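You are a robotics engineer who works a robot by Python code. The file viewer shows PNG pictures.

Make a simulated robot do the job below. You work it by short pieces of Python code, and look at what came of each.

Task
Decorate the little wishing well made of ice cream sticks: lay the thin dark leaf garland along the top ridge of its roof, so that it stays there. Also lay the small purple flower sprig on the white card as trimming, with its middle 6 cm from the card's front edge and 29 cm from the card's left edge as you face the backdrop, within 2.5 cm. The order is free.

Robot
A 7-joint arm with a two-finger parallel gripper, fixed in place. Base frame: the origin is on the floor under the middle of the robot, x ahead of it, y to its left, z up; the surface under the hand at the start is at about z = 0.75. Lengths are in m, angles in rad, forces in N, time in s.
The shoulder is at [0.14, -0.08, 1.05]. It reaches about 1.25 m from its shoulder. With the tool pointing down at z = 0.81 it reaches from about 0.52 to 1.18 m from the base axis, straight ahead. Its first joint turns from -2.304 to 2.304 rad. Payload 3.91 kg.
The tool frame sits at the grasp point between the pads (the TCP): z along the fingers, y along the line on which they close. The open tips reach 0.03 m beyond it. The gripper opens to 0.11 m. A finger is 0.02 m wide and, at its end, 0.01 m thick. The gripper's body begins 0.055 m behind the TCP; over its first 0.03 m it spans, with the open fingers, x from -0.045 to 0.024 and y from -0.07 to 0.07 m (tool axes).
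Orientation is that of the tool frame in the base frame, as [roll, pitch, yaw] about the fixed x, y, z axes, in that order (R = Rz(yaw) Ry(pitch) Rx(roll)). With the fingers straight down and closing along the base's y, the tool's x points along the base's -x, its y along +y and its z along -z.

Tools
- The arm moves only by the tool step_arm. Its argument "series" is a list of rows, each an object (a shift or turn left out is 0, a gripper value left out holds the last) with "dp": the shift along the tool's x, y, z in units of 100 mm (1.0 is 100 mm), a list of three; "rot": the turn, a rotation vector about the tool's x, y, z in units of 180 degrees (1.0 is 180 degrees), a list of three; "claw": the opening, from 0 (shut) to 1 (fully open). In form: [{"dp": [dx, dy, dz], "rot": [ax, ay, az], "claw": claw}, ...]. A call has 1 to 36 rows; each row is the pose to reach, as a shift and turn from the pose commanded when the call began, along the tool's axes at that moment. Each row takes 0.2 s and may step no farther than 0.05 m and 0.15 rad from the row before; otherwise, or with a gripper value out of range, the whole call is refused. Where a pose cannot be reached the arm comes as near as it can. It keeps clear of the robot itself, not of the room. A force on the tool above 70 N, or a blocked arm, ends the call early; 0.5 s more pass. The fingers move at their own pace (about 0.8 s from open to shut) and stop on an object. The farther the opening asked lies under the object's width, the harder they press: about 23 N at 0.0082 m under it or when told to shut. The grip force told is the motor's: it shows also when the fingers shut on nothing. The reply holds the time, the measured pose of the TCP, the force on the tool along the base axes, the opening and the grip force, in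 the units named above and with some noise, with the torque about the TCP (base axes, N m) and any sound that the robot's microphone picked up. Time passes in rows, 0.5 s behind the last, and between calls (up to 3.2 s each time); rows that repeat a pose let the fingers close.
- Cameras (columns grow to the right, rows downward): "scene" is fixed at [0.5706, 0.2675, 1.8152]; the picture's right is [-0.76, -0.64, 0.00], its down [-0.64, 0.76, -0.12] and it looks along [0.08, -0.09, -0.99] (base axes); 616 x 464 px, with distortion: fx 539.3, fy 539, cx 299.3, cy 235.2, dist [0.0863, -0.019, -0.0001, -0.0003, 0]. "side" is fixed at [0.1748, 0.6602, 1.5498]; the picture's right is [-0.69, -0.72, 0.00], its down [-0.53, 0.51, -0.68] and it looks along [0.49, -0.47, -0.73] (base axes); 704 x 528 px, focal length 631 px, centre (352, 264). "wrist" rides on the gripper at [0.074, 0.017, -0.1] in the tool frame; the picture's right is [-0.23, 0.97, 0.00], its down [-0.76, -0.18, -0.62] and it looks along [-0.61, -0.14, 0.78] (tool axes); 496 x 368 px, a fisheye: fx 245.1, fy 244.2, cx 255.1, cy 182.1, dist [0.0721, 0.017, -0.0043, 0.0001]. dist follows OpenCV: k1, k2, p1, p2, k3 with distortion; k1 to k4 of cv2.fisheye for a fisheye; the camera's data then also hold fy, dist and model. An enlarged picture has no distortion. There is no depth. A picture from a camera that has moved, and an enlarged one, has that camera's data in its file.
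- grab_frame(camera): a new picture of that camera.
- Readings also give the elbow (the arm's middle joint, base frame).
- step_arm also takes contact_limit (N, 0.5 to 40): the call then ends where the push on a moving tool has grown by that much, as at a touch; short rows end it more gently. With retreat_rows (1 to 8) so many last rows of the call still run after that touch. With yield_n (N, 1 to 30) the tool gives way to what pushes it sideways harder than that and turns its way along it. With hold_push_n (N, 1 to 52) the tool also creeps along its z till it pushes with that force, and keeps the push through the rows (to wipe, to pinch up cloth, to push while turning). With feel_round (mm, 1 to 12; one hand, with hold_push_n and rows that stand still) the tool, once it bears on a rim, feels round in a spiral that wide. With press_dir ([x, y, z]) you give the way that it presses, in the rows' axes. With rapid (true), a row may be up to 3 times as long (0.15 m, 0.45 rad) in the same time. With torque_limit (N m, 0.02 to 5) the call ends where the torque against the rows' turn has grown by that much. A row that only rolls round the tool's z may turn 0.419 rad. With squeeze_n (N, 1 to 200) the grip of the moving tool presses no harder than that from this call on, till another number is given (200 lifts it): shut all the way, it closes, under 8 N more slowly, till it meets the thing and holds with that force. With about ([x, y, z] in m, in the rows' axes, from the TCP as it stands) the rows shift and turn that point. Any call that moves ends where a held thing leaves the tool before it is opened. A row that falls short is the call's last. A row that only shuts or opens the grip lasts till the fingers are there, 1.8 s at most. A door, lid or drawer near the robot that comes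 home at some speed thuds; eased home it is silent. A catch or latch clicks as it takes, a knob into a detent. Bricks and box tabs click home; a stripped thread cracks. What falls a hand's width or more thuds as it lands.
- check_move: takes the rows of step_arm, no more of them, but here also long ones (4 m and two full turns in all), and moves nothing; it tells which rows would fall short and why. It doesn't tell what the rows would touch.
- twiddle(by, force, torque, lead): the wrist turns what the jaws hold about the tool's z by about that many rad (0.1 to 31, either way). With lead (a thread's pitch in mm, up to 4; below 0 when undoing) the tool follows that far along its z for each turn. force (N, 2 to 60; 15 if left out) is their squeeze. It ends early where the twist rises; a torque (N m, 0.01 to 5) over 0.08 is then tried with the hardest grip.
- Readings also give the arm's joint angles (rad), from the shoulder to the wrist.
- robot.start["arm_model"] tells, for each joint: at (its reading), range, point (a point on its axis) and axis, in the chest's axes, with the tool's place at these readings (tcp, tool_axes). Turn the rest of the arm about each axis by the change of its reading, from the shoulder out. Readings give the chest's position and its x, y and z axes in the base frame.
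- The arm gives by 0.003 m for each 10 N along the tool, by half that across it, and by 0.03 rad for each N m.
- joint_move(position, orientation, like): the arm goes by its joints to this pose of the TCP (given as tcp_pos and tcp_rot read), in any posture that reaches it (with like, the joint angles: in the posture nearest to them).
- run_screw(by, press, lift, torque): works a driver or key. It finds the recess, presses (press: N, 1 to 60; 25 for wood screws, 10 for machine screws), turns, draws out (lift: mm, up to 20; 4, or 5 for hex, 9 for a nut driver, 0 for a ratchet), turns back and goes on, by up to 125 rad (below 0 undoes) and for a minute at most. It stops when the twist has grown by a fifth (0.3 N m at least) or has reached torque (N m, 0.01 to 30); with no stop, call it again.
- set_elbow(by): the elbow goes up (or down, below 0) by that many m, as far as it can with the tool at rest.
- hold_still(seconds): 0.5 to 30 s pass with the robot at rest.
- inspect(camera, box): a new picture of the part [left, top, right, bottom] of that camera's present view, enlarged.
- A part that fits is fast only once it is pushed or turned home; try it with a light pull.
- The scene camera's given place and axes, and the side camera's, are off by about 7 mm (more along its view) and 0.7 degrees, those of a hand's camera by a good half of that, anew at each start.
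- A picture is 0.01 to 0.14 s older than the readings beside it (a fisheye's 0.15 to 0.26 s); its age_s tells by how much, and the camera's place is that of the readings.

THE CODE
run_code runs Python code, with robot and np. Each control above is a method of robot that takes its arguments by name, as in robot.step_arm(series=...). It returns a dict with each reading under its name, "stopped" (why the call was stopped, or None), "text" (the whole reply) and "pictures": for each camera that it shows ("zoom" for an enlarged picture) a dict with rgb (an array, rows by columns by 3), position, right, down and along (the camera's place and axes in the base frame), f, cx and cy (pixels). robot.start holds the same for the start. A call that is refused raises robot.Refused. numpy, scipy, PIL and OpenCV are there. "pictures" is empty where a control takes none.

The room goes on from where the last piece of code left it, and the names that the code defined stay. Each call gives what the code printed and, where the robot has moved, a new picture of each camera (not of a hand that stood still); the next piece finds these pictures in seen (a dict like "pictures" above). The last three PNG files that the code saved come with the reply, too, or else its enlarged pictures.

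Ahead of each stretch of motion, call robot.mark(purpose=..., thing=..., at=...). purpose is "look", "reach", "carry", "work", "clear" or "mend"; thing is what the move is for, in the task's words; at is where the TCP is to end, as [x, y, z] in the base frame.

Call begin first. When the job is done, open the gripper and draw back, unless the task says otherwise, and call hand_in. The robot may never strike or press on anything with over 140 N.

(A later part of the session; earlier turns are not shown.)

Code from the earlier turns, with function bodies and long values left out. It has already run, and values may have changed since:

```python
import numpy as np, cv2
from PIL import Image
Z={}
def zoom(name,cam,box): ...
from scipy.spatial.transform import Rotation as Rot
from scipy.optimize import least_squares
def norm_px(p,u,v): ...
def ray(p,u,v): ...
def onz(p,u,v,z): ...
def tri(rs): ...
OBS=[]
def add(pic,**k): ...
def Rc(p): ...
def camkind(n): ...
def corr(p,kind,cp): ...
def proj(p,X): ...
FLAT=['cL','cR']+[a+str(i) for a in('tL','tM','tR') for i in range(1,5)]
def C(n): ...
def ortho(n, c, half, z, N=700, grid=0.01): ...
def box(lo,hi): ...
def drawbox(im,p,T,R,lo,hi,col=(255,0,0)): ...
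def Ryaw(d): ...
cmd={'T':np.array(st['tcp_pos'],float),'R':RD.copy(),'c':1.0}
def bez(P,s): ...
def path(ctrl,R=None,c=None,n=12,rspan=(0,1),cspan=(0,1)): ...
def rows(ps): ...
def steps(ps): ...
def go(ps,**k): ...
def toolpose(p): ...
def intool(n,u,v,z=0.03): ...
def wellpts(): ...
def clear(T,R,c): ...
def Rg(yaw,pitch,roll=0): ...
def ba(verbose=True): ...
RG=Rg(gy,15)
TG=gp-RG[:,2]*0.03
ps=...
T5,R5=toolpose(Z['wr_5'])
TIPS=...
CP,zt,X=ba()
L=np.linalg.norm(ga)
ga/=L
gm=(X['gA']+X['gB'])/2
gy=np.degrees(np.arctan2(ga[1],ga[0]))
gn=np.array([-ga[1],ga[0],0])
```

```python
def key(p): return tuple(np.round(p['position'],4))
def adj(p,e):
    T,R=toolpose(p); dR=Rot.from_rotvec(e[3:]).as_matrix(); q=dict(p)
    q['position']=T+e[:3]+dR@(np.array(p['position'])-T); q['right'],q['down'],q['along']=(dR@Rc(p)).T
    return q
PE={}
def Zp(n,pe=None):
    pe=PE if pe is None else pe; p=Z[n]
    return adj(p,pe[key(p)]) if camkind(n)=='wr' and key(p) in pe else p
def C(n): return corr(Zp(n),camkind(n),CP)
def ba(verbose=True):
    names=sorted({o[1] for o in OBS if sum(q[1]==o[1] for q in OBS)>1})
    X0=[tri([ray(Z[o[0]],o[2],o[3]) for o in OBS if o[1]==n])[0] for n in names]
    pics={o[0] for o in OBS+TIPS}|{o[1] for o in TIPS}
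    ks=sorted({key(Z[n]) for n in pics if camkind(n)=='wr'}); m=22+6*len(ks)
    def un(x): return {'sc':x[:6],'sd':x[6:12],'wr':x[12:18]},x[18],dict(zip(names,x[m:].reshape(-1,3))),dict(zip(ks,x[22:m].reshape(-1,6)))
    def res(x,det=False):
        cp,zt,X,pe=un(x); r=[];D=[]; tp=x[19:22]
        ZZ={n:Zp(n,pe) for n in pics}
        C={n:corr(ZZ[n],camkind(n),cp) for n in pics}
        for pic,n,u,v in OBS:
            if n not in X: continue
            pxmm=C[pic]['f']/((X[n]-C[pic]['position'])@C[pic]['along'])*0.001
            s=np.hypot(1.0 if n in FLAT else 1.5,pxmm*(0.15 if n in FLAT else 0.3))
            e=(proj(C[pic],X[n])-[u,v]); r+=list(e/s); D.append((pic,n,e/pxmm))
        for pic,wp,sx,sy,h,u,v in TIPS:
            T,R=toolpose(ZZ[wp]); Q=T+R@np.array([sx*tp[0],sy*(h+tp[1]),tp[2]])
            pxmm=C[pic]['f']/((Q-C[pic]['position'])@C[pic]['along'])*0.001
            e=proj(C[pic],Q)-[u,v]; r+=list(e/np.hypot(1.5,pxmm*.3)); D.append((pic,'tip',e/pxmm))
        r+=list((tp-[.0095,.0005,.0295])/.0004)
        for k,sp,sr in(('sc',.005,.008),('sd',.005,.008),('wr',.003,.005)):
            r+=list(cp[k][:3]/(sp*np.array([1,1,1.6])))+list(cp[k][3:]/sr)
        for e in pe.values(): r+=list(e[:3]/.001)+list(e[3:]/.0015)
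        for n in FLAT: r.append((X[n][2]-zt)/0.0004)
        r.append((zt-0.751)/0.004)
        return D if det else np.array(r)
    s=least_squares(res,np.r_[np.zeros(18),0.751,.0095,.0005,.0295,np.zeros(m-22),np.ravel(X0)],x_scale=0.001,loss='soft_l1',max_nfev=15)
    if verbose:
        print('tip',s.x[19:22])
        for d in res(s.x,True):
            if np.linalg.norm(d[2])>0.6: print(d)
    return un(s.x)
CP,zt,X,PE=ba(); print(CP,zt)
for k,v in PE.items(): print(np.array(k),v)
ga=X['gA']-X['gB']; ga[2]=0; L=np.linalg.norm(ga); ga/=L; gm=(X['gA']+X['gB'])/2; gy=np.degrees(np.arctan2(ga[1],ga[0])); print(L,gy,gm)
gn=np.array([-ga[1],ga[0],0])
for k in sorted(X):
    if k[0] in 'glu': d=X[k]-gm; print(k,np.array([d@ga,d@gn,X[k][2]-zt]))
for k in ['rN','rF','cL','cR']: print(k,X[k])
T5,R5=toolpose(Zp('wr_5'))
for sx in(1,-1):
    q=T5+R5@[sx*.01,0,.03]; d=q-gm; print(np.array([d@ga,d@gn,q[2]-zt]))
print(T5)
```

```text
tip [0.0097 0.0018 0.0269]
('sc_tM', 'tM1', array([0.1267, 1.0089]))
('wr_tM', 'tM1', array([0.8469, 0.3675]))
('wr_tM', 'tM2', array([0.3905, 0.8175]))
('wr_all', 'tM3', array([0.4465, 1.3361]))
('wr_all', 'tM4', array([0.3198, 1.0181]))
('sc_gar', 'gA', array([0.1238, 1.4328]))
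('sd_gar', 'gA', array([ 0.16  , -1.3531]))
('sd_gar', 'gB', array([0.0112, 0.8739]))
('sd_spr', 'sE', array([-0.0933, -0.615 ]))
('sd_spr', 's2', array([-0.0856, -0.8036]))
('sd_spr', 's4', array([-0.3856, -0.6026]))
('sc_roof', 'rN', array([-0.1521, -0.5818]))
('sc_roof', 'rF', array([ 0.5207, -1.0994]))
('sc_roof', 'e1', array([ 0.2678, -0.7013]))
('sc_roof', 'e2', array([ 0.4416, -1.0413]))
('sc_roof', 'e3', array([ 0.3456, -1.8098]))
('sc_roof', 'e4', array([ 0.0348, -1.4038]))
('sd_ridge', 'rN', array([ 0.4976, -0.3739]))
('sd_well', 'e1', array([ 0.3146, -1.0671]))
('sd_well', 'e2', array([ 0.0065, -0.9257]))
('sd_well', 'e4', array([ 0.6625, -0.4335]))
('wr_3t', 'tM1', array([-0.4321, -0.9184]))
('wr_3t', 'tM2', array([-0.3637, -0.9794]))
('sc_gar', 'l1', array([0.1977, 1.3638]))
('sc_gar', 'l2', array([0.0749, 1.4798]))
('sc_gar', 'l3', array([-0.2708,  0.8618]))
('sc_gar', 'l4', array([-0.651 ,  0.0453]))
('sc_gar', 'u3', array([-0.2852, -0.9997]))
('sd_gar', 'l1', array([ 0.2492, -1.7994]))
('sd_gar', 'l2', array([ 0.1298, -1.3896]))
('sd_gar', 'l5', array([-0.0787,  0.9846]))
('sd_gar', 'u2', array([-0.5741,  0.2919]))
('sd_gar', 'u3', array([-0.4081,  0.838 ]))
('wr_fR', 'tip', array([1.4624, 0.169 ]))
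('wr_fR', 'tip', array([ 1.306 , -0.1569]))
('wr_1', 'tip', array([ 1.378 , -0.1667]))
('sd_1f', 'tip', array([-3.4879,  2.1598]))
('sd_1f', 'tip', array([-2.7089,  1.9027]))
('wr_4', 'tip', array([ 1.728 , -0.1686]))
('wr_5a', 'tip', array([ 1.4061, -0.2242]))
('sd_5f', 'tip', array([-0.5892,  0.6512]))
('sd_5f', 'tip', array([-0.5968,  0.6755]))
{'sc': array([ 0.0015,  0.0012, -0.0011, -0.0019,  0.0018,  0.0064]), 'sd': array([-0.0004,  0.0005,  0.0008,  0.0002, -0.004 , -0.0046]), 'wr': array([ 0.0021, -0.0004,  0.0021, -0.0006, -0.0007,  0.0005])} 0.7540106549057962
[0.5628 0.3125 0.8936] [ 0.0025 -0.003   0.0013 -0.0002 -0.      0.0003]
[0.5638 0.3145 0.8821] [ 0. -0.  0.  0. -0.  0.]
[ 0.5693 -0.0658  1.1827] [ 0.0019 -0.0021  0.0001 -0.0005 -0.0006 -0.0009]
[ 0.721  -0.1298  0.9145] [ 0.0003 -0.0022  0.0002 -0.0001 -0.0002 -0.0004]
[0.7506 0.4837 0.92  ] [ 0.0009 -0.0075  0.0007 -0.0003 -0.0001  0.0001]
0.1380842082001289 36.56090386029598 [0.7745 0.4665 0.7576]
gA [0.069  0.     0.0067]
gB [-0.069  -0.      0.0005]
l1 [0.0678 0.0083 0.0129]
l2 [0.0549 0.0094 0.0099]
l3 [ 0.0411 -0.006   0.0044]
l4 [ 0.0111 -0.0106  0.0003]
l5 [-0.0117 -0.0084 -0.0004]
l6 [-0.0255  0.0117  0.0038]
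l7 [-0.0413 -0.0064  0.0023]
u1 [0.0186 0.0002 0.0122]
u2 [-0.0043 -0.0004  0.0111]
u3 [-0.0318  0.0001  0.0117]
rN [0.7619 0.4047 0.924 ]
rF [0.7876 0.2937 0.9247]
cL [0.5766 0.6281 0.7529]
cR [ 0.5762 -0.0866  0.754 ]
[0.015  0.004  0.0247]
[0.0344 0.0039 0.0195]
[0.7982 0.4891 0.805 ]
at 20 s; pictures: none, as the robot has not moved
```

```python
import scipy.optimize as so
def least_squares(f,x0,**k): return so.least_squares(f,x0,x_scale=0.001,method='lm',xtol=1e-6,ftol=1e-6)
CP,zt,X,PE=ba(); print(CP,zt)
for k,v in PE.items(): print(np.array(k),v)
ga=X['gA']-X['gB']; ga[2]=0; L=np.linalg.norm(ga); ga/=L; gm=(X['gA']+X['gB'])/2; gy=np.degrees(np.arctan2(ga[1],ga[0])); print(L,gy,gm)
gn=np.array([-ga[1],ga[0],0])
for k in sorted(X):
    if k[0] in 'glu': d=X[k]-gm; print(k,np.array([d@ga,d@gn,X[k][2]-zt]))
for k in ['rN','rF','cL','cR']: print(k,X[k])
T5,R5=toolpose(Zp('wr_5'))
for sx in(1,-1):
    q=T5+R5@[sx*.01,0,.03]; d=q-gm; print(np.array([d@ga,d@gn,q[2]-zt]))
print(T5)
```

```text
tip [0.0096 0.0008 0.0295]
('sc_gar', 'l7', array([0.4476, 0.4868]))
('sc_gar', 'u3', array([-0.3169, -0.7124]))
('sd_1f', 'tip', array([-0.8776, -0.2252]))
{'sc': array([ 0.0008,  0.0026, -0.0035, -0.0059,  0.0003,  0.003 ]), 'sd': array([-0.0006,  0.0014, -0.0057, -0.005 , -0.0068, -0.008 ]), 'wr': array([ 0.0026, -0.002 ,  0.0054,  0.0007,  0.0001,  0.0052])} 0.7497079532547264
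[0.5628 0.3125 0.8936] [ 0.0002  0.0006 -0.0004  0.0002 -0.0001 -0.0001]
[0.5638 0.3145 0.8821] [ 0.  0.  0.  0. -0. -0.]
[ 0.5693 -0.0658  1.1827] [-0.0001 -0.     -0.0001  0.0002  0.0001  0.0013]
[ 0.721  -0.1298  0.9145] [ 0.0005 -0.0002 -0.0004  0.      0.0003 -0.0026]
[0.7506 0.4837 0.92  ] [-0.0006 -0.0005  0.0009 -0.0001  0.      0.0008]
0.1410074420805978 36.105174815847995 [0.7739 0.4743 0.7514]
gA [0.0705 0.     0.0018]
gB [-0.0705  0.      0.0016]
l1 [0.0694 0.0084 0.0073]
l2 [0.0559 0.0095 0.0051]
l3 [ 0.0409 -0.0057  0.0023]
l4 [ 0.0098 -0.0099  0.0009]
l5 [-0.0132 -0.0078  0.0011]
l6 [-0.0269  0.0121  0.0041]
l7 [-0.0428 -0.0059  0.004 ]
u1 [0.0177 0.0006 0.0114]
u2 [-0.0057  0.0002  0.0117]
u3 [-0.0333  0.0006  0.013 ]
rN [0.7603 0.412  0.9209]
rF [0.7861 0.3006 0.9217]
cL [0.5728 0.6361 0.7496]
cR [ 0.5749 -0.0826  0.7497]
[0.0138 0.0039 0.0292]
[0.0331 0.004  0.024 ]
[0.7967 0.496  0.8053]
at 20 s; pictures: none, as the robot has not moved
```

```python
WP=wellpts()
d=-0.006*ga-0.004*gn+np.array([0,0,-0.0235])
print(clear(T5+d,R5,.2))
robot.mark(purpose='reach',thing='thin dark leaf garland',at=(T5+d).tolist())
ps=path([cmd['T']+d*[1,1,0.4],cmd['T']+d],c=0.02/0.11,n=6,cspan=(0,.6))
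r=go(ps,contact_limit=2.5)
zoom('wr_6a','wrist',[200,105,300,205])
zoom('sd_6f','side',[120,308,224,386])
print(toolpose(Z['wr_6a'])[0],toolpose(Z['wr_5'])[0]+d)
```

```text
(0.01, 'body')
clock: 21.6
tcp_pos: [0.7956, 0.4868, 0.7811]
tcp_rot: [-3.138, -0.264, -2.507]
force: [0.5, -0.7, 0.7]
wrist_torque: [0.02, -0.01, -0.01]
grip_width: 0.0212
gripper_force: 0.1
joint angles: [-0.679, 1.1, 0.056, 1.143, -0.037, 1.161, 0.098]
elbow: [0.5287, 0.239, 1.254]
joints allow a turn about the tool's z of: [3.316, -3.491]
chest position: [0.1404, -0.0006, 1.0504]
chest axes: [[1.0, 0.0, -0.0001], [0.0, 1.0, 0.0], [0.0001, 0.0, 1.0]]
cmd [0.7961 0.4895 0.7832] stopped None
[0.7955 0.4894 0.7824] [0.7948 0.4898 0.7809]
at 22 s; pictures: scene, wrist, side, 061_zoom.png, 062_zoom.png
```

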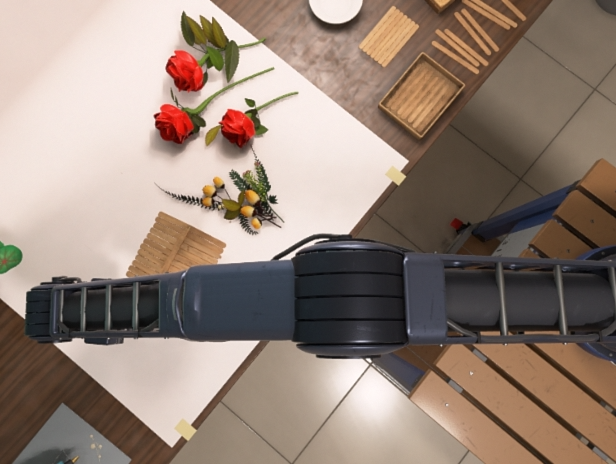

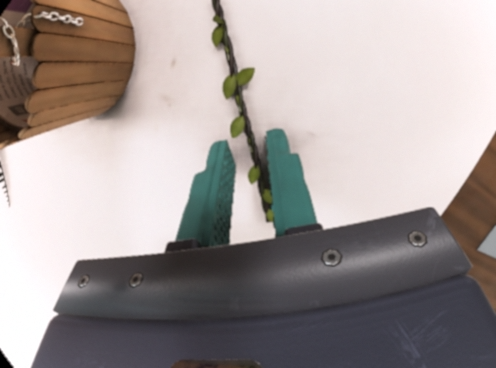

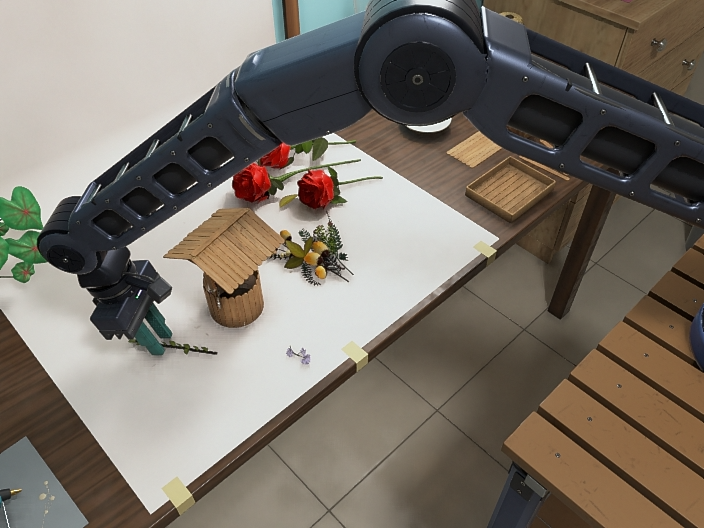

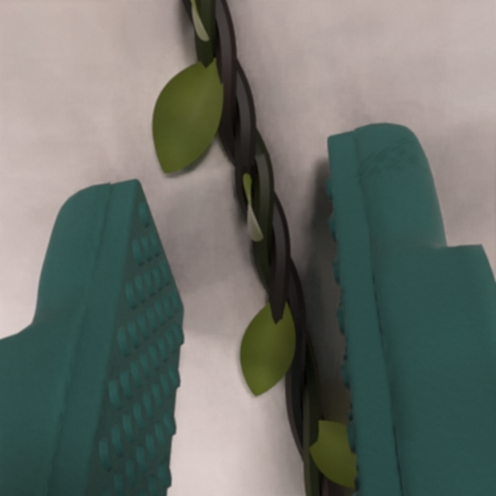

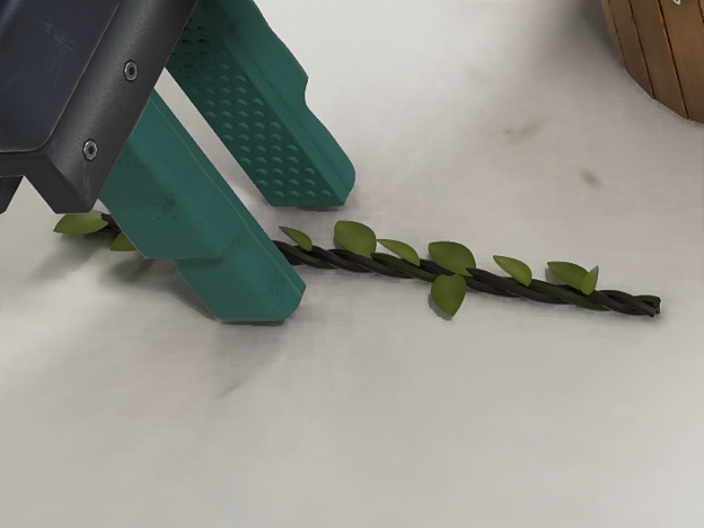

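```python
add('wr_6a',l3=(255,396),l4=(165,173),u1=(257,241),u2=(206,40))
TIPS+=[('wr_6a','wr_6a',1,-1,.0103,139,179),('wr_6a','wr_6a',-1,-1,.0103,184,307),('wr_6a','wr_6a',1,1,.0103,327,137),
       ('sd_6f','wr_6a',-1,-1,.0103,271,207),('sd_6f','wr_6a',1,-1,.0103,344,205)]
CP,zt,X,PE=ba(); print(zt)
ga=X['gA']-X['gB']; ga[2]=0; L=np.linalg.norm(ga); ga/=L; gm=(X['gA']+X['gB'])/2; gn=np.array([-ga[1],ga[0],0])
T6,R6=toolpose(Zp('wr_6a')); print(T6,gm[2]-zt)
for sx in(1,-1):
    q=T6+R6@[sx*.01,0,.03]; d=q-gm; print(np.array([d@ga,d@gn,q[2]-zt]))
```

```text
tip [0.0096 0.0009 0.0295]
('sc_gar', 'l7', array([0.4337, 0.503 ]))
('sc_gar', 'u3', array([-0.3307, -0.6954]))
('sd_1f', 'tip', array([-0.9731, -0.1703]))
0.7500966219471997
[0.7951 0.4891 0.7814] 0.0018280643766251936
[ 0.0082 -0.0009  0.005 ]
[ 0.0275 -0.0008 -0.0002]
at 22 s; pictures: none, as the robot has not moved
```

```python
r=go([(cmd['T'],cmd['R'],0.0)],squeeze_n=7)
zoom('wr_7','wrist',[130,10,380,260])
zoom('wr_7a','wrist',[200,105,300,205])
zoom('sd_7f','side',[120,308,224,386])
```

```text
clock: 22.9
tcp_pos: [0.7957, 0.4869, 0.781]
tcp_rot: [-3.138, -0.264, -2.507]
force: [-0.8, -0.5, 0.6]
mean force: [-0.37, 0.26, 0.48]
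wrist_torque: [-0.04, 0.0, 0.03]
grip_width: 0.0043
gripper_force: 9.0
joint angles: [-0.679, 1.101, 0.058, 1.143, -0.037, 1.162, 0.098]
elbow: [0.5289, 0.24, 1.2562]
joints allow a turn about the tool's z of: [3.316, -3.491]
chest position: [0.1404, -0.0006, 1.0504]
chest axes: [[1.0, 0.0, -0.0001], [0.0, 1.0, 0.0], [0.0001, 0.0, 1.0]]
cmd [0.7961 0.4895 0.7832] stopped None
at 23 s; pictures: scene, wrist, side, 065_zoom.png, 066_zoom.png, 067_zoom.png
```

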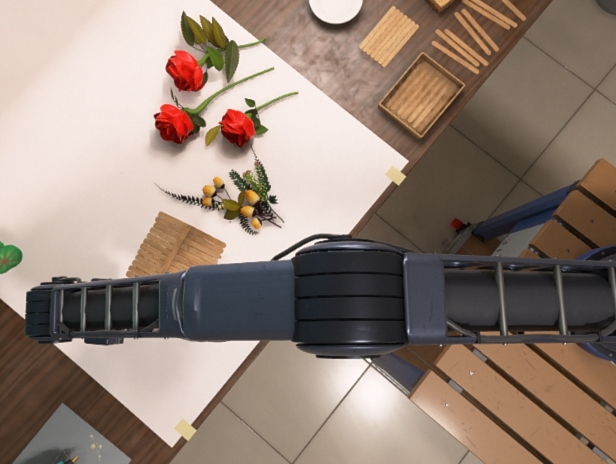

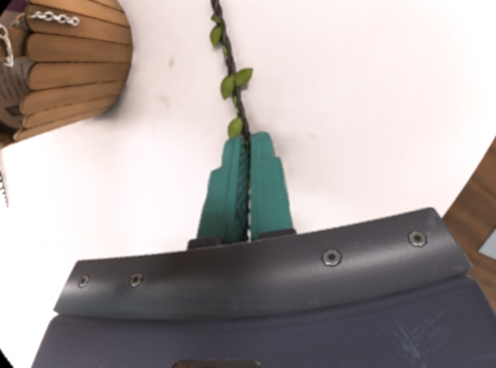

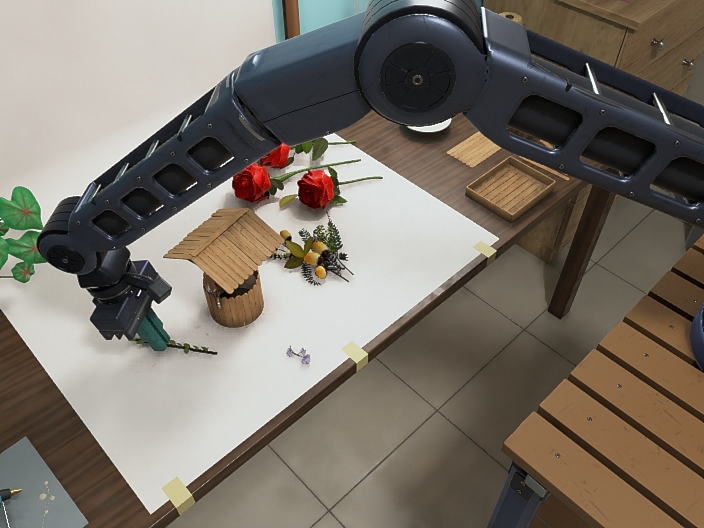

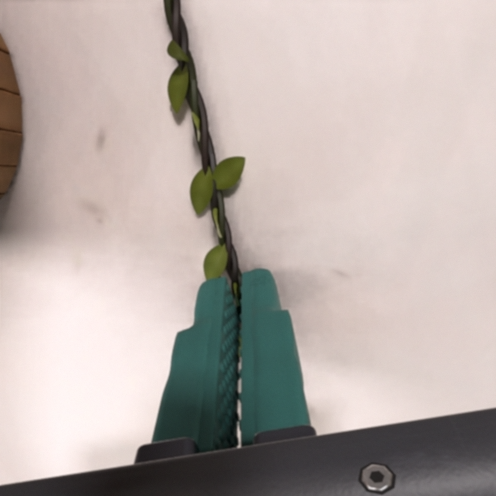

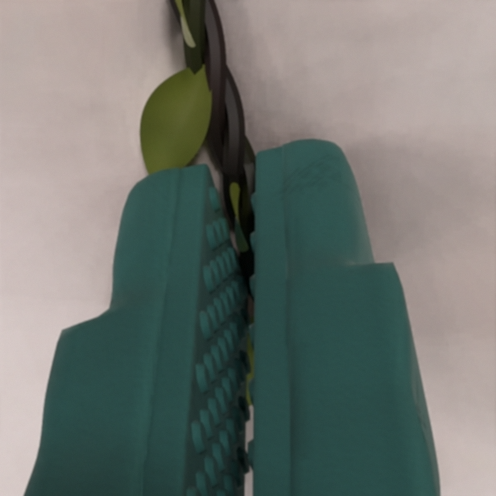

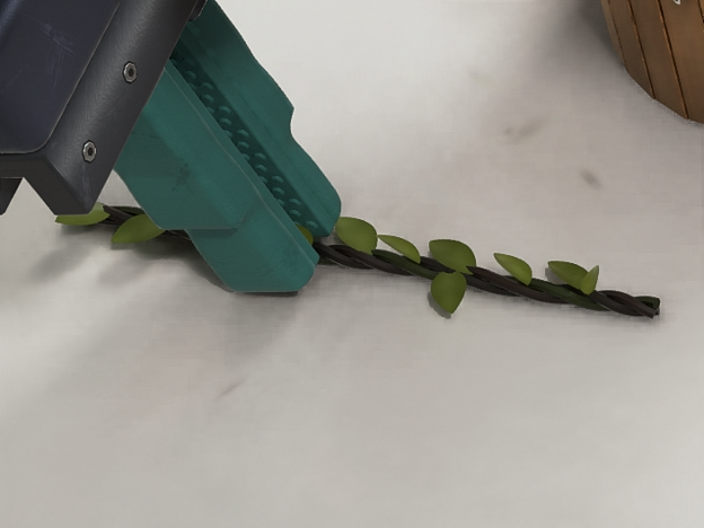

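```python
ra=X['rN']-X['rF']; ra[2]=0; ra/=np.linalg.norm(ra); rm=(X['rN']+X['rF'])/2; ry=np.degrees(np.arctan2(ra[1],ra[0])); rn=np.array([-ra[1],ra[0],0])
RP=Rg(ry,15); gt=R6.T@(gm-T6)
TP=rm+[0,0,0.0022]-RP@gt; print(ry,rm,TP)
robot.mark(purpose='carry',thing='thin dark leaf garland',at=TP.tolist())
T=cmd['T']
ps=path([T+[0,0,0.03],T+[-0.005,0.03,0.06],T+[-0.005,0.03,0.18],T+[-0.005,-0.005,0.21]],n=12)
print(steps(ps),min(clear(*p) for p in ps))
r=go(ps)
zoom('wr_8','wrist',[130,0,380,250])
zoom('sd_8','side',[40,180,280,360])
```

```text
103.02115346526138 [0.7733 0.3564 0.9219] [0.7684 0.3815 0.9536]
(np.float64(0.028191349572312417), 1.4208440559941292e-17) (0.009, 'body')
clock: 25.8
tcp_pos: [0.792, 0.4821, 0.9907]
tcp_rot: [-3.138, -0.264, -2.507]
force: [0.0, 0.4, 0.0]
wrist_torque: [0.0, -0.04, 0.01]
grip_width: 0.0044
gripper_force: 8.0
joint angles: [-0.672, 0.874, 0.068, 1.14, -0.033, 1.393, 0.099]
elbow: [0.4862, 0.1993, 1.3633]
joints allow a turn about the tool's z of: [3.316, -3.491]
chest position: [0.1404, -0.0006, 1.0504]
chest axes: [[1.0, 0.0, -0.0001], [0.0, 1.0, 0.0], [0.0001, 0.0, 1.0]]
cmd [0.7911 0.4845 0.9932] stopped None
at 26 s; pictures: scene, wrist, side, 070_zoom.png, 071_zoom.png
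```

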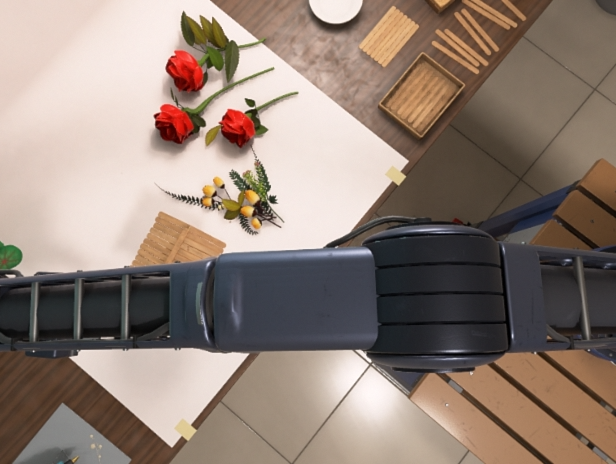

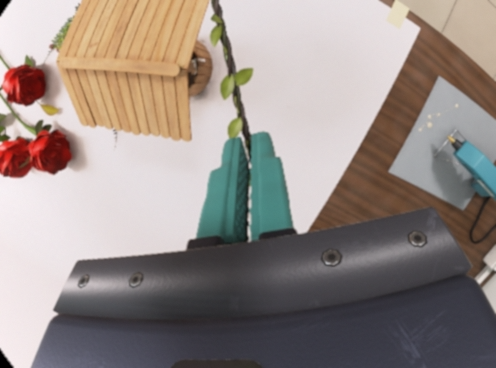

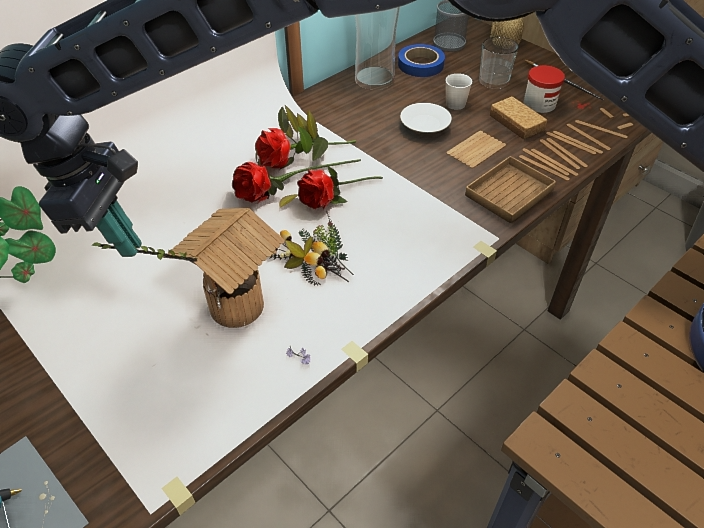

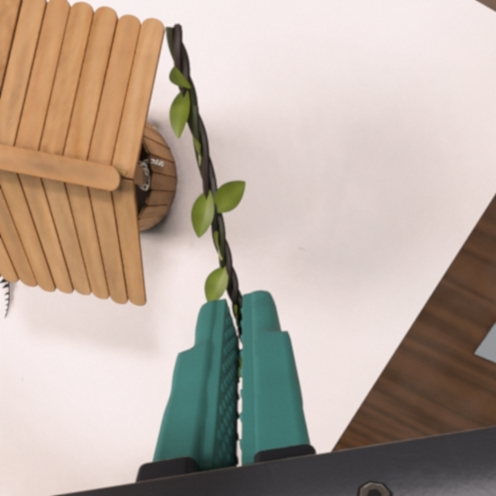

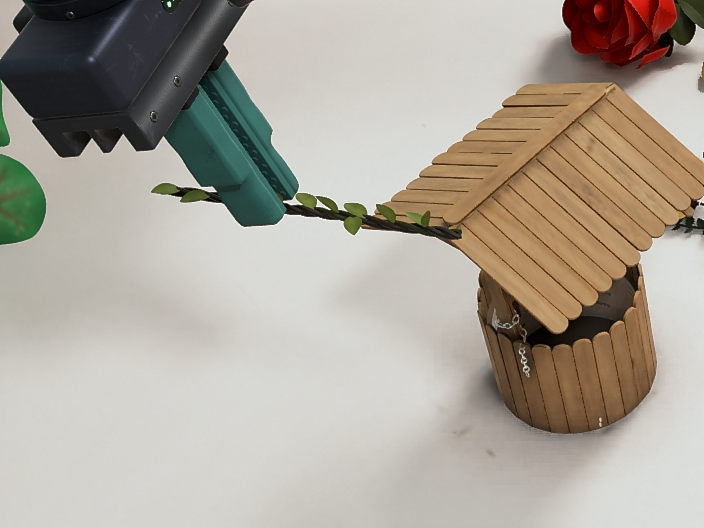

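```python
zoom('wr_8r','wrist',[50,0,200,150])
zoom('wr_8g','wrist',[160,0,310,150])
zoom('sd_8g','side',[85,200,205,290])
```

```text
at 26 s; pictures: 073_zoom.png, 074_zoom.png, 075_zoom.png
```

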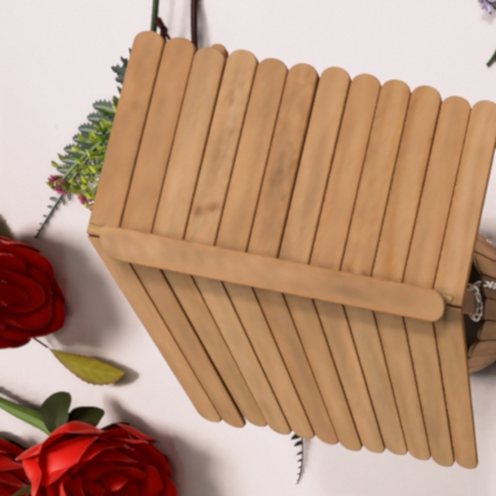

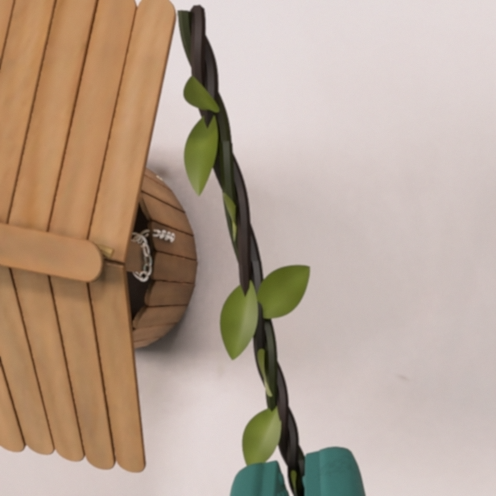

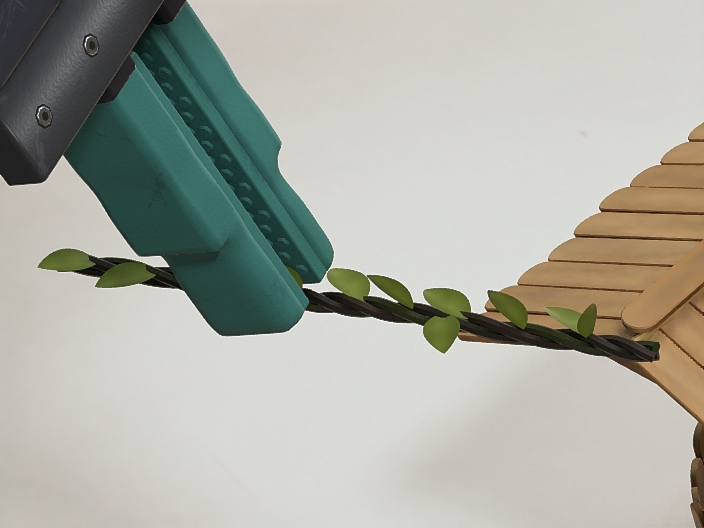

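```python
add('wr_8r',rN=(445,307),rF=(100,240),e3=(150,31),e1=(470,468),e2=(215,421))
add('sd_8g',rN=(627,329))
add('wr_8g',hB=(191,11),h5=(232,360),h6=(310,266),h7=(200,195),hu2=(271,397))
add('sd_8g',hB=(657,352),h5=(423,291),h6=(444,353),h7=(546,308),hu2=(367,276))
TIPS+=[('wr_8g','wr_8g',1,-1,.0022,277,460),('wr_8g','wr_8g',1,1,.0022,304,454),('sd_8g','wr_8g',1,1,.0022,309,300),('sd_8g','wr_8g',1,-1,.0022,320,282)]
CP,zt,X,PE=ba(); print(CP,zt)
for k,v in PE.items(): print(np.array(k),v)
ga=X['gA']-X['gB']; L=np.linalg.norm(ga); ga/=L; gm=(X['gA']+X['gB'])/2; gn=np.cross([0,0,1],ga); gn/=np.linalg.norm(gn)
GF=np.array([ga,gn,np.cross(ga,gn)]).T
GM={k:GF.T@(X[k]-gm) for k in X if k[0] in 'glu'}
def fitgar(obs,p0,R0):
    def res(x):
        R=Rot.from_rotvec(x[3:]).as_matrix()@R0; r=[]
        for pic,n,u,v in obs:
            c=C(pic);Q=p0+x[:3]+R@GM[n]; r+=list((proj(c,Q)-[u,v])/(c['f']/((Q-c['position'])@c['along'])*0.001))
        return np.array(r)
    s=so.least_squares(res,np.zeros(6),x_scale=.001); print('rms mm',np.sqrt(np.mean(s.fun**2)))
    return p0+s.x[:3],Rot.from_rotvec(s.x[3:]).as_matrix()@R0
def ob(pic,**k): return [(pic,n,u,v) for n,(u,v) in k.items()]
T8,R8=toolpose(Zp('wr_8g'))
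gp8,gR8=fitgar(ob('wr_8g',gB=(191,11),l5=(232,360),l6=(310,266),l7=(200,195),u2=(271,397))+ob('sd_8g',gB=(657,352),l5=(423,291),l6=(444,353),l7=(546,308),u2=(367,276),l1=(37,267),l2=(95,286),l4=(328,271),u3=(487,290)),gm+[0,0,.21],GF)
print(gp8,Rot.from_matrix(gR8).as_euler('ZYX',degrees=True),Rot.from_matrix(GF).as_euler('ZYX',degrees=True))
gt=R8.T@(gp8-T8); gRt=R8.T@gR8; print('in tool',gt,gRt[:,0])
for sx in(1,-1): print('pad corner in garland frame',gR8.T@(T8+R8@[sx*.01,0,.03]-gp8))
ra=X['rN']-X['rF']; print(ra); ra[2]=0; ra/=np.linalg.norm(ra); rm=(X['rN']+X['rF'])/2; ry=np.degrees(np.arctan2(ra[1],ra[0])); rn=np.array([-ra[1],ra[0],0]); print(rm,ry,T8,cmd['T'])
def strip(n,z,hs=.08,hn=.015,ppm=8000,c=None):
    c=rm if c is None else c
    s=np.arange(-hs,hs,1/ppm);t=np.arange(hn,-hn,-1/ppm); tt,ss=np.meshgrid(t,s,indexing='ij')
    Q=c+ss.ravel()[:,None]*ra+tt.ravel()[:,None]*rn; Q[:,2]=z
    uv=proj(C(n),Q).reshape(len(t),len(s),2).astype(np.float32)
    im=cv2.remap(Z[n]['rgb'],uv[...,0],uv[...,1],cv2.INTER_CUBIC)
    for g in(-.005,0,.005): im[int((hn-g)*ppm),::3]=(0,0,255)
    return im
Image.fromarray(np.vstack([strip(n,rm[2]) for n in('sc_roof','sd_ridge','wr_8r')])).save('o1.png')
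```

```text
tip [0.0096 0.0008 0.0295]
('sd_well', 'e1', array([ 0.3394, -0.5458]))
('sc_gar', 'l7', array([0.4288, 0.504 ]))
('sc_gar', 'u3', array([-0.3212, -0.6887]))
('wr_8r', 'rN', array([1.1271, 0.3641]))
('wr_8r', 'e1', array([0.7717, 0.231 ]))
('sd_8g', 'rN', array([ 0.3654, -0.6504]))
('sd_1f', 'tip', array([-0.9206, -0.1641]))
{'sc': array([-0.0003,  0.0019, -0.0045, -0.0065,  0.0009,  0.003 ]), 'sd': array([-0.0016,  0.0012, -0.0065, -0.0049, -0.0064, -0.0081]), 'wr': array([ 0.0023, -0.0023,  0.0054, -0.0012,  0.002 ,  0.0061])} 0.750144794054682
[0.5628 0.3125 0.8936] [ 0.0006  0.0008 -0.0002  0.0001 -0.0001 -0.    ]
[0.5638 0.3145 0.8821] [ 0.  0.  0. -0. -0. -0.]
[ 0.5693 -0.0658  1.1827] [-0.0004 -0.0003  0.0002 -0.      0.0003  0.0009]
[ 0.721  -0.1298  0.9145] [ 0.001  -0.     -0.0001  0.     -0.     -0.0026]
[0.744  0.4726 1.1068] [-0.0008 -0.0005 -0.0002  0.001   0.0002  0.0002]
[0.7486 0.4768 0.898 ] [-0.0001 -0.0001 -0.001   0.0001  0.      0.    ]
[0.7506 0.4837 0.92  ] [-0.0002 -0.0002  0.0012 -0.0002  0.      0.0008]
rms mm 0.27485924087657865
[0.7699 0.4696 0.9622] [35.5865 -0.7694  2.276 ] [36.1044 -0.0791  0.    ]
in tool [ 0.017  -0.0001  0.0344] [-0.9626 -0.0118 -0.2708]
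pad corner in garland frame [0.0079 0.0003 0.0023]
pad corner in garland frame [ 0.0271  0.0003 -0.0031]
[-0.0258  0.1114 -0.0012]
[0.7738 0.3567 0.9217] 103.04480654248066 [0.7901 0.4848 0.9911] [0.7911 0.4845 0.9932]
at 26 s; pictures: o1.png
```

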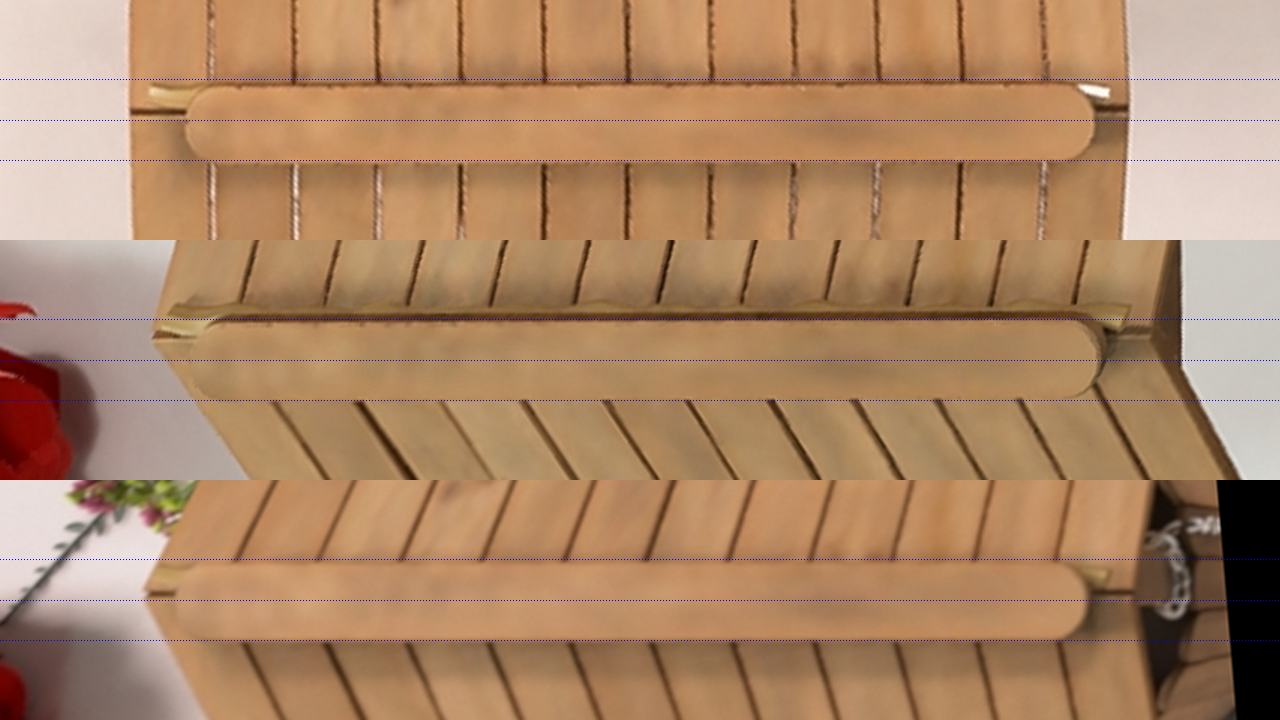

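```python
yaw8=Rot.from_matrix(gR8).as_euler('ZYX',degrees=True)[0]
dR=Rot.from_euler('z',ry-yaw8,degrees=True).as_matrix()
RP=dR@cmd['R']; TPt=rm+[0,0,0.0031]-dR@R8@gt
off=cmd['T']-T8; TP=TPt+off; print(TPt,TP)
robot.mark(purpose='carry',thing='thin dark leaf garland',at=TPt.tolist())
ps=path([TP+[0,0.01,0.045],TP+[0,0,0.012]],R=RP,n=15,rspan=(0,.92))
print(steps(ps))
r=go(ps)
zoom('wr_9g','wrist',[160,0,310,150])
zoom('wr_9','wrist',[130,10,380,260])
zoom('sd_9g','side',[160,185,270,280])
```

```text
[0.7675 0.3811 0.9536] [0.7685 0.3809 0.9558]
(np.float64(0.012094705646374883), 0.1331717259767452)
clock: 29.0
tcp_pos: [0.7679, 0.3796, 0.9674]
tcp_rot: [3.141, -0.263, -1.327]
force: [0.7, 0.4, -0.6]
wrist_torque: [0.01, -0.01, -0.01]
grip_width: 0.0044
gripper_force: 7.9
joint angles: [-0.557, 0.7, 0.201, 1.545, -0.414, 1.072, -0.864]
elbow: [0.458, 0.1277, 1.4359]
joints allow a turn about the tool's z of: [4.887, -2.443]
chest position: [0.1404, -0.0006, 1.0504]
chest axes: [[1.0, 0.0, 0.0], [0.0, 1.0, 0.0], [0.0, 0.0, 1.0]]
cmd [0.7685 0.3809 0.9678] stopped None
at 29 s; pictures: scene, wrist, side, 077_zoom.png, 078_zoom.png, 079_zoom.png
```

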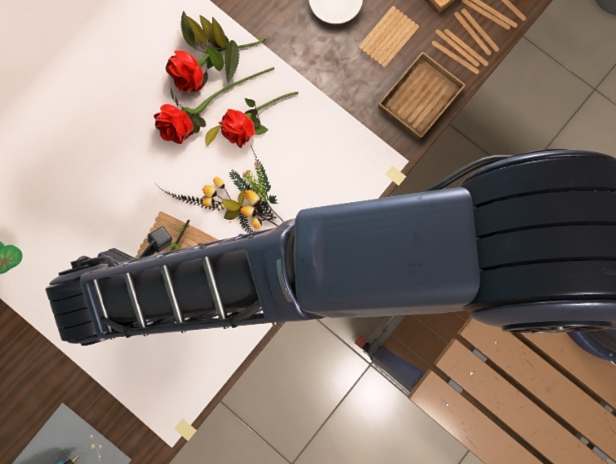

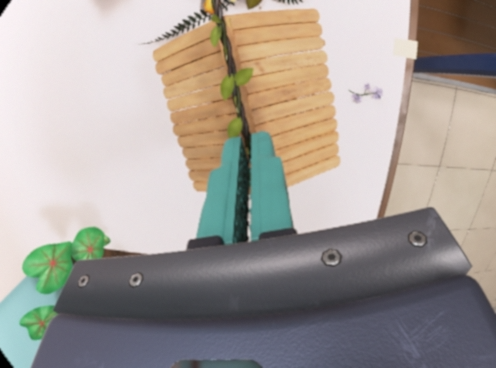

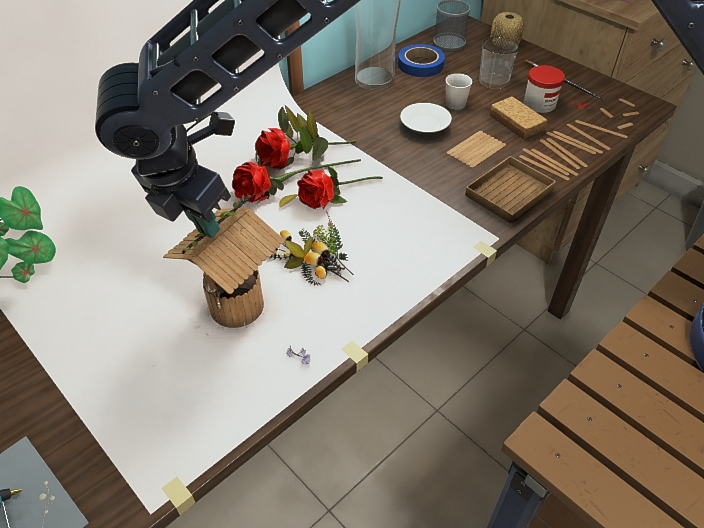

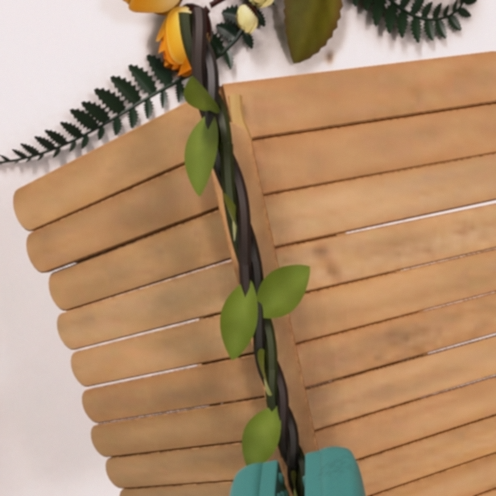

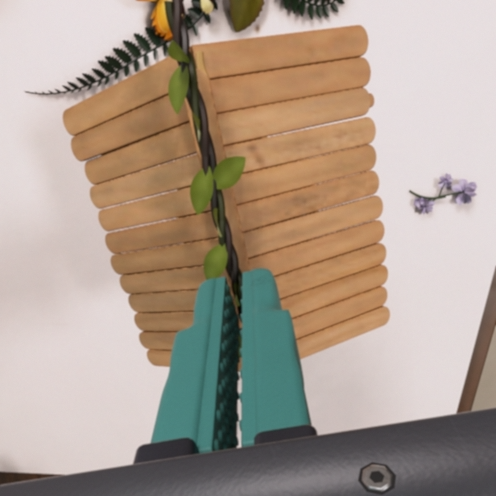

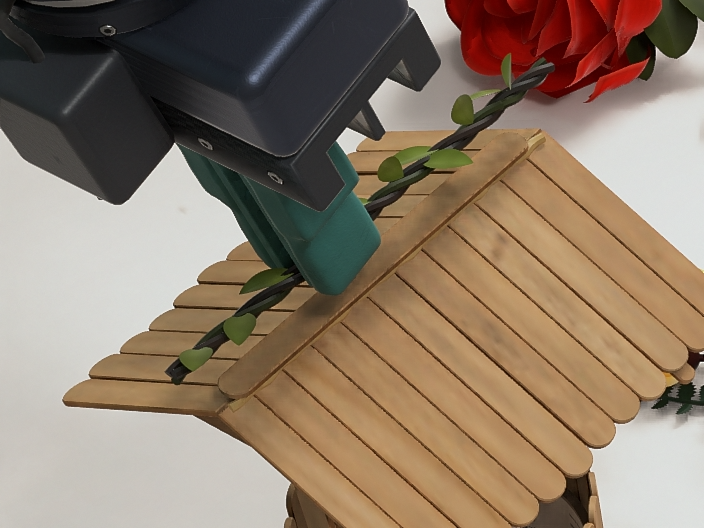

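```python
zoom('sc_9g','scene',[150,205,220,258])
T9,R9=toolpose(Z['wr_9g']); g9=T9+R9@gt; RF=np.array([ra,rn,[0,0,1]]).T
for s in(-.0705,0,.0705): print(RF.T@(g9+R9@gRt[:,0]*s-rm))
Image.fromarray(np.vstack([strip('wr_9g',rm[2]),strip('wr_9g',g9[2]),strip('sd_9g',g9[2]),strip('sc_9g',g9[2])])).save('o1.png')
Image.fromarray(Z['sc_9g']['rgb']).save('o2.png')
```

```text
[-0.0698  0.001   0.0174]
[0.0007 0.0013 0.0184]
[0.0712 0.0015 0.0194]
at 29 s; pictures: o1.png, o2.png
```

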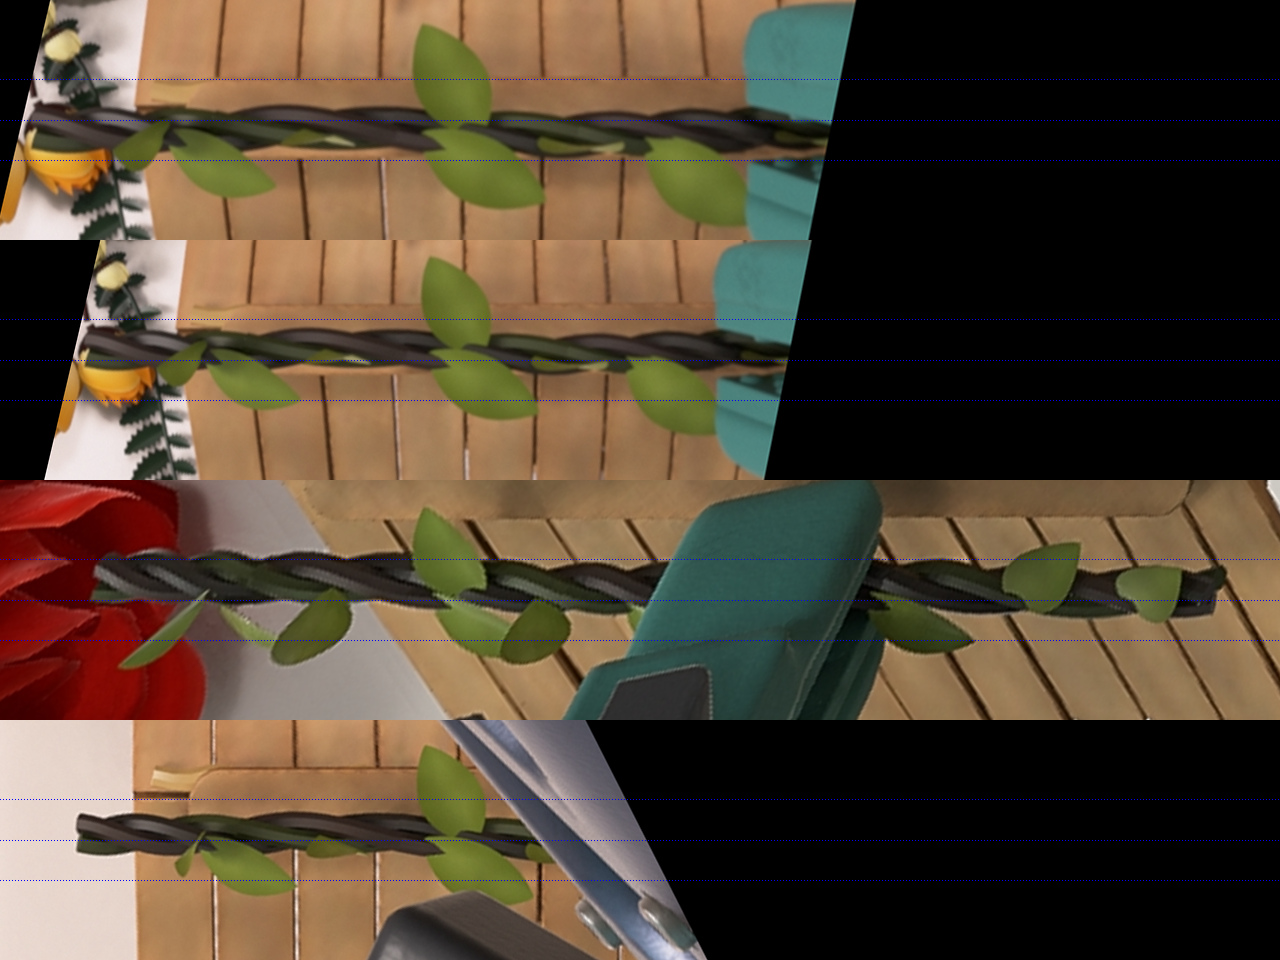

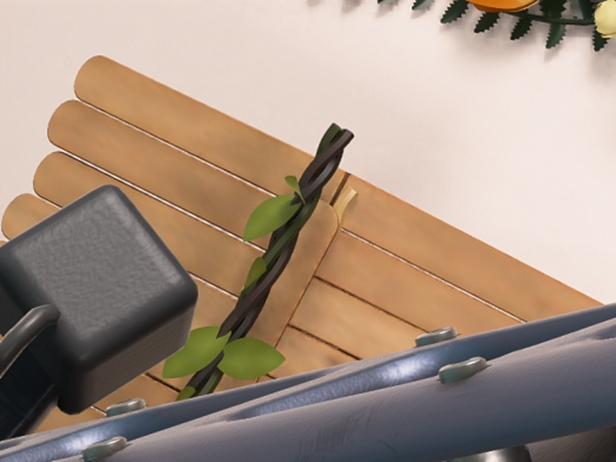

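```python
dR=Rot.from_euler('z',0.5,degrees=True).as_matrix()
ps=path([cmd['T']-0.0003*rn+[0,0,-0.0137]],R=dR@cmd['R'],n=7,rspan=(0,.6))
r=go(ps,contact_limit=1.5)
zoom('wr_10g','wrist',[160,0,310,150])
zoom('sd_10g','side',[160,185,270,280])
zoom('sc_10g','scene',[150,205,220,258])
T10,R10=toolpose(Z['wr_10g']); g10=T10+R10@gt
for s in(-.0705,0,.0705): print(RF.T@(g10+R10@gRt[:,0]*s-rm))
z=rm[2]+0.0025
Image.fromarray(np.vstack([strip('wr_10g',z),strip('sd_10g',z),strip('sc_10g',z)])).save('o1.png')
Image.fromarray(Z['sd_10g']['rgb']).save('o2.png')
```

```text
clock: 31.2
tcp_pos: [0.7681, 0.3783, 0.9528]
tcp_rot: [3.14, -0.262, -1.319]
force: [0.5, 0.5, 2.2]
wrist_torque: [0.0, -0.01, -0.02]
grip_width: 0.0044
gripper_force: 7.3
joint angles: [-0.559, 0.714, 0.199, 1.55, -0.421, 1.051, -0.864]
elbow: [0.4636, 0.1306, 1.4303]
joints allow a turn about the tool's z of: [4.887, -2.443]
chest position: [0.1404, -0.0006, 1.0504]
chest axes: [[1.0, 0.0, -0.0001], [0.0, 1.0, 0.0], [0.0001, 0.0, 1.0]]
stopped in row 7: the force on the tool changed by as much as was asked; the commanded pose now lies on the row's line, as far along as the tool got
cmd [0.7688 0.381  0.9541] stopped stopped in row 7: the force on the tool changed by as much as was asked; the commanded pose now lies on the row's line, as far along as the tool got
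[-0.0697 -0.0002  0.0023]
[0.0008 0.0007 0.0033]
[0.0713 0.0016 0.0043]
at 31 s; pictures: scene, wrist, side, o1.png, o2.png
```

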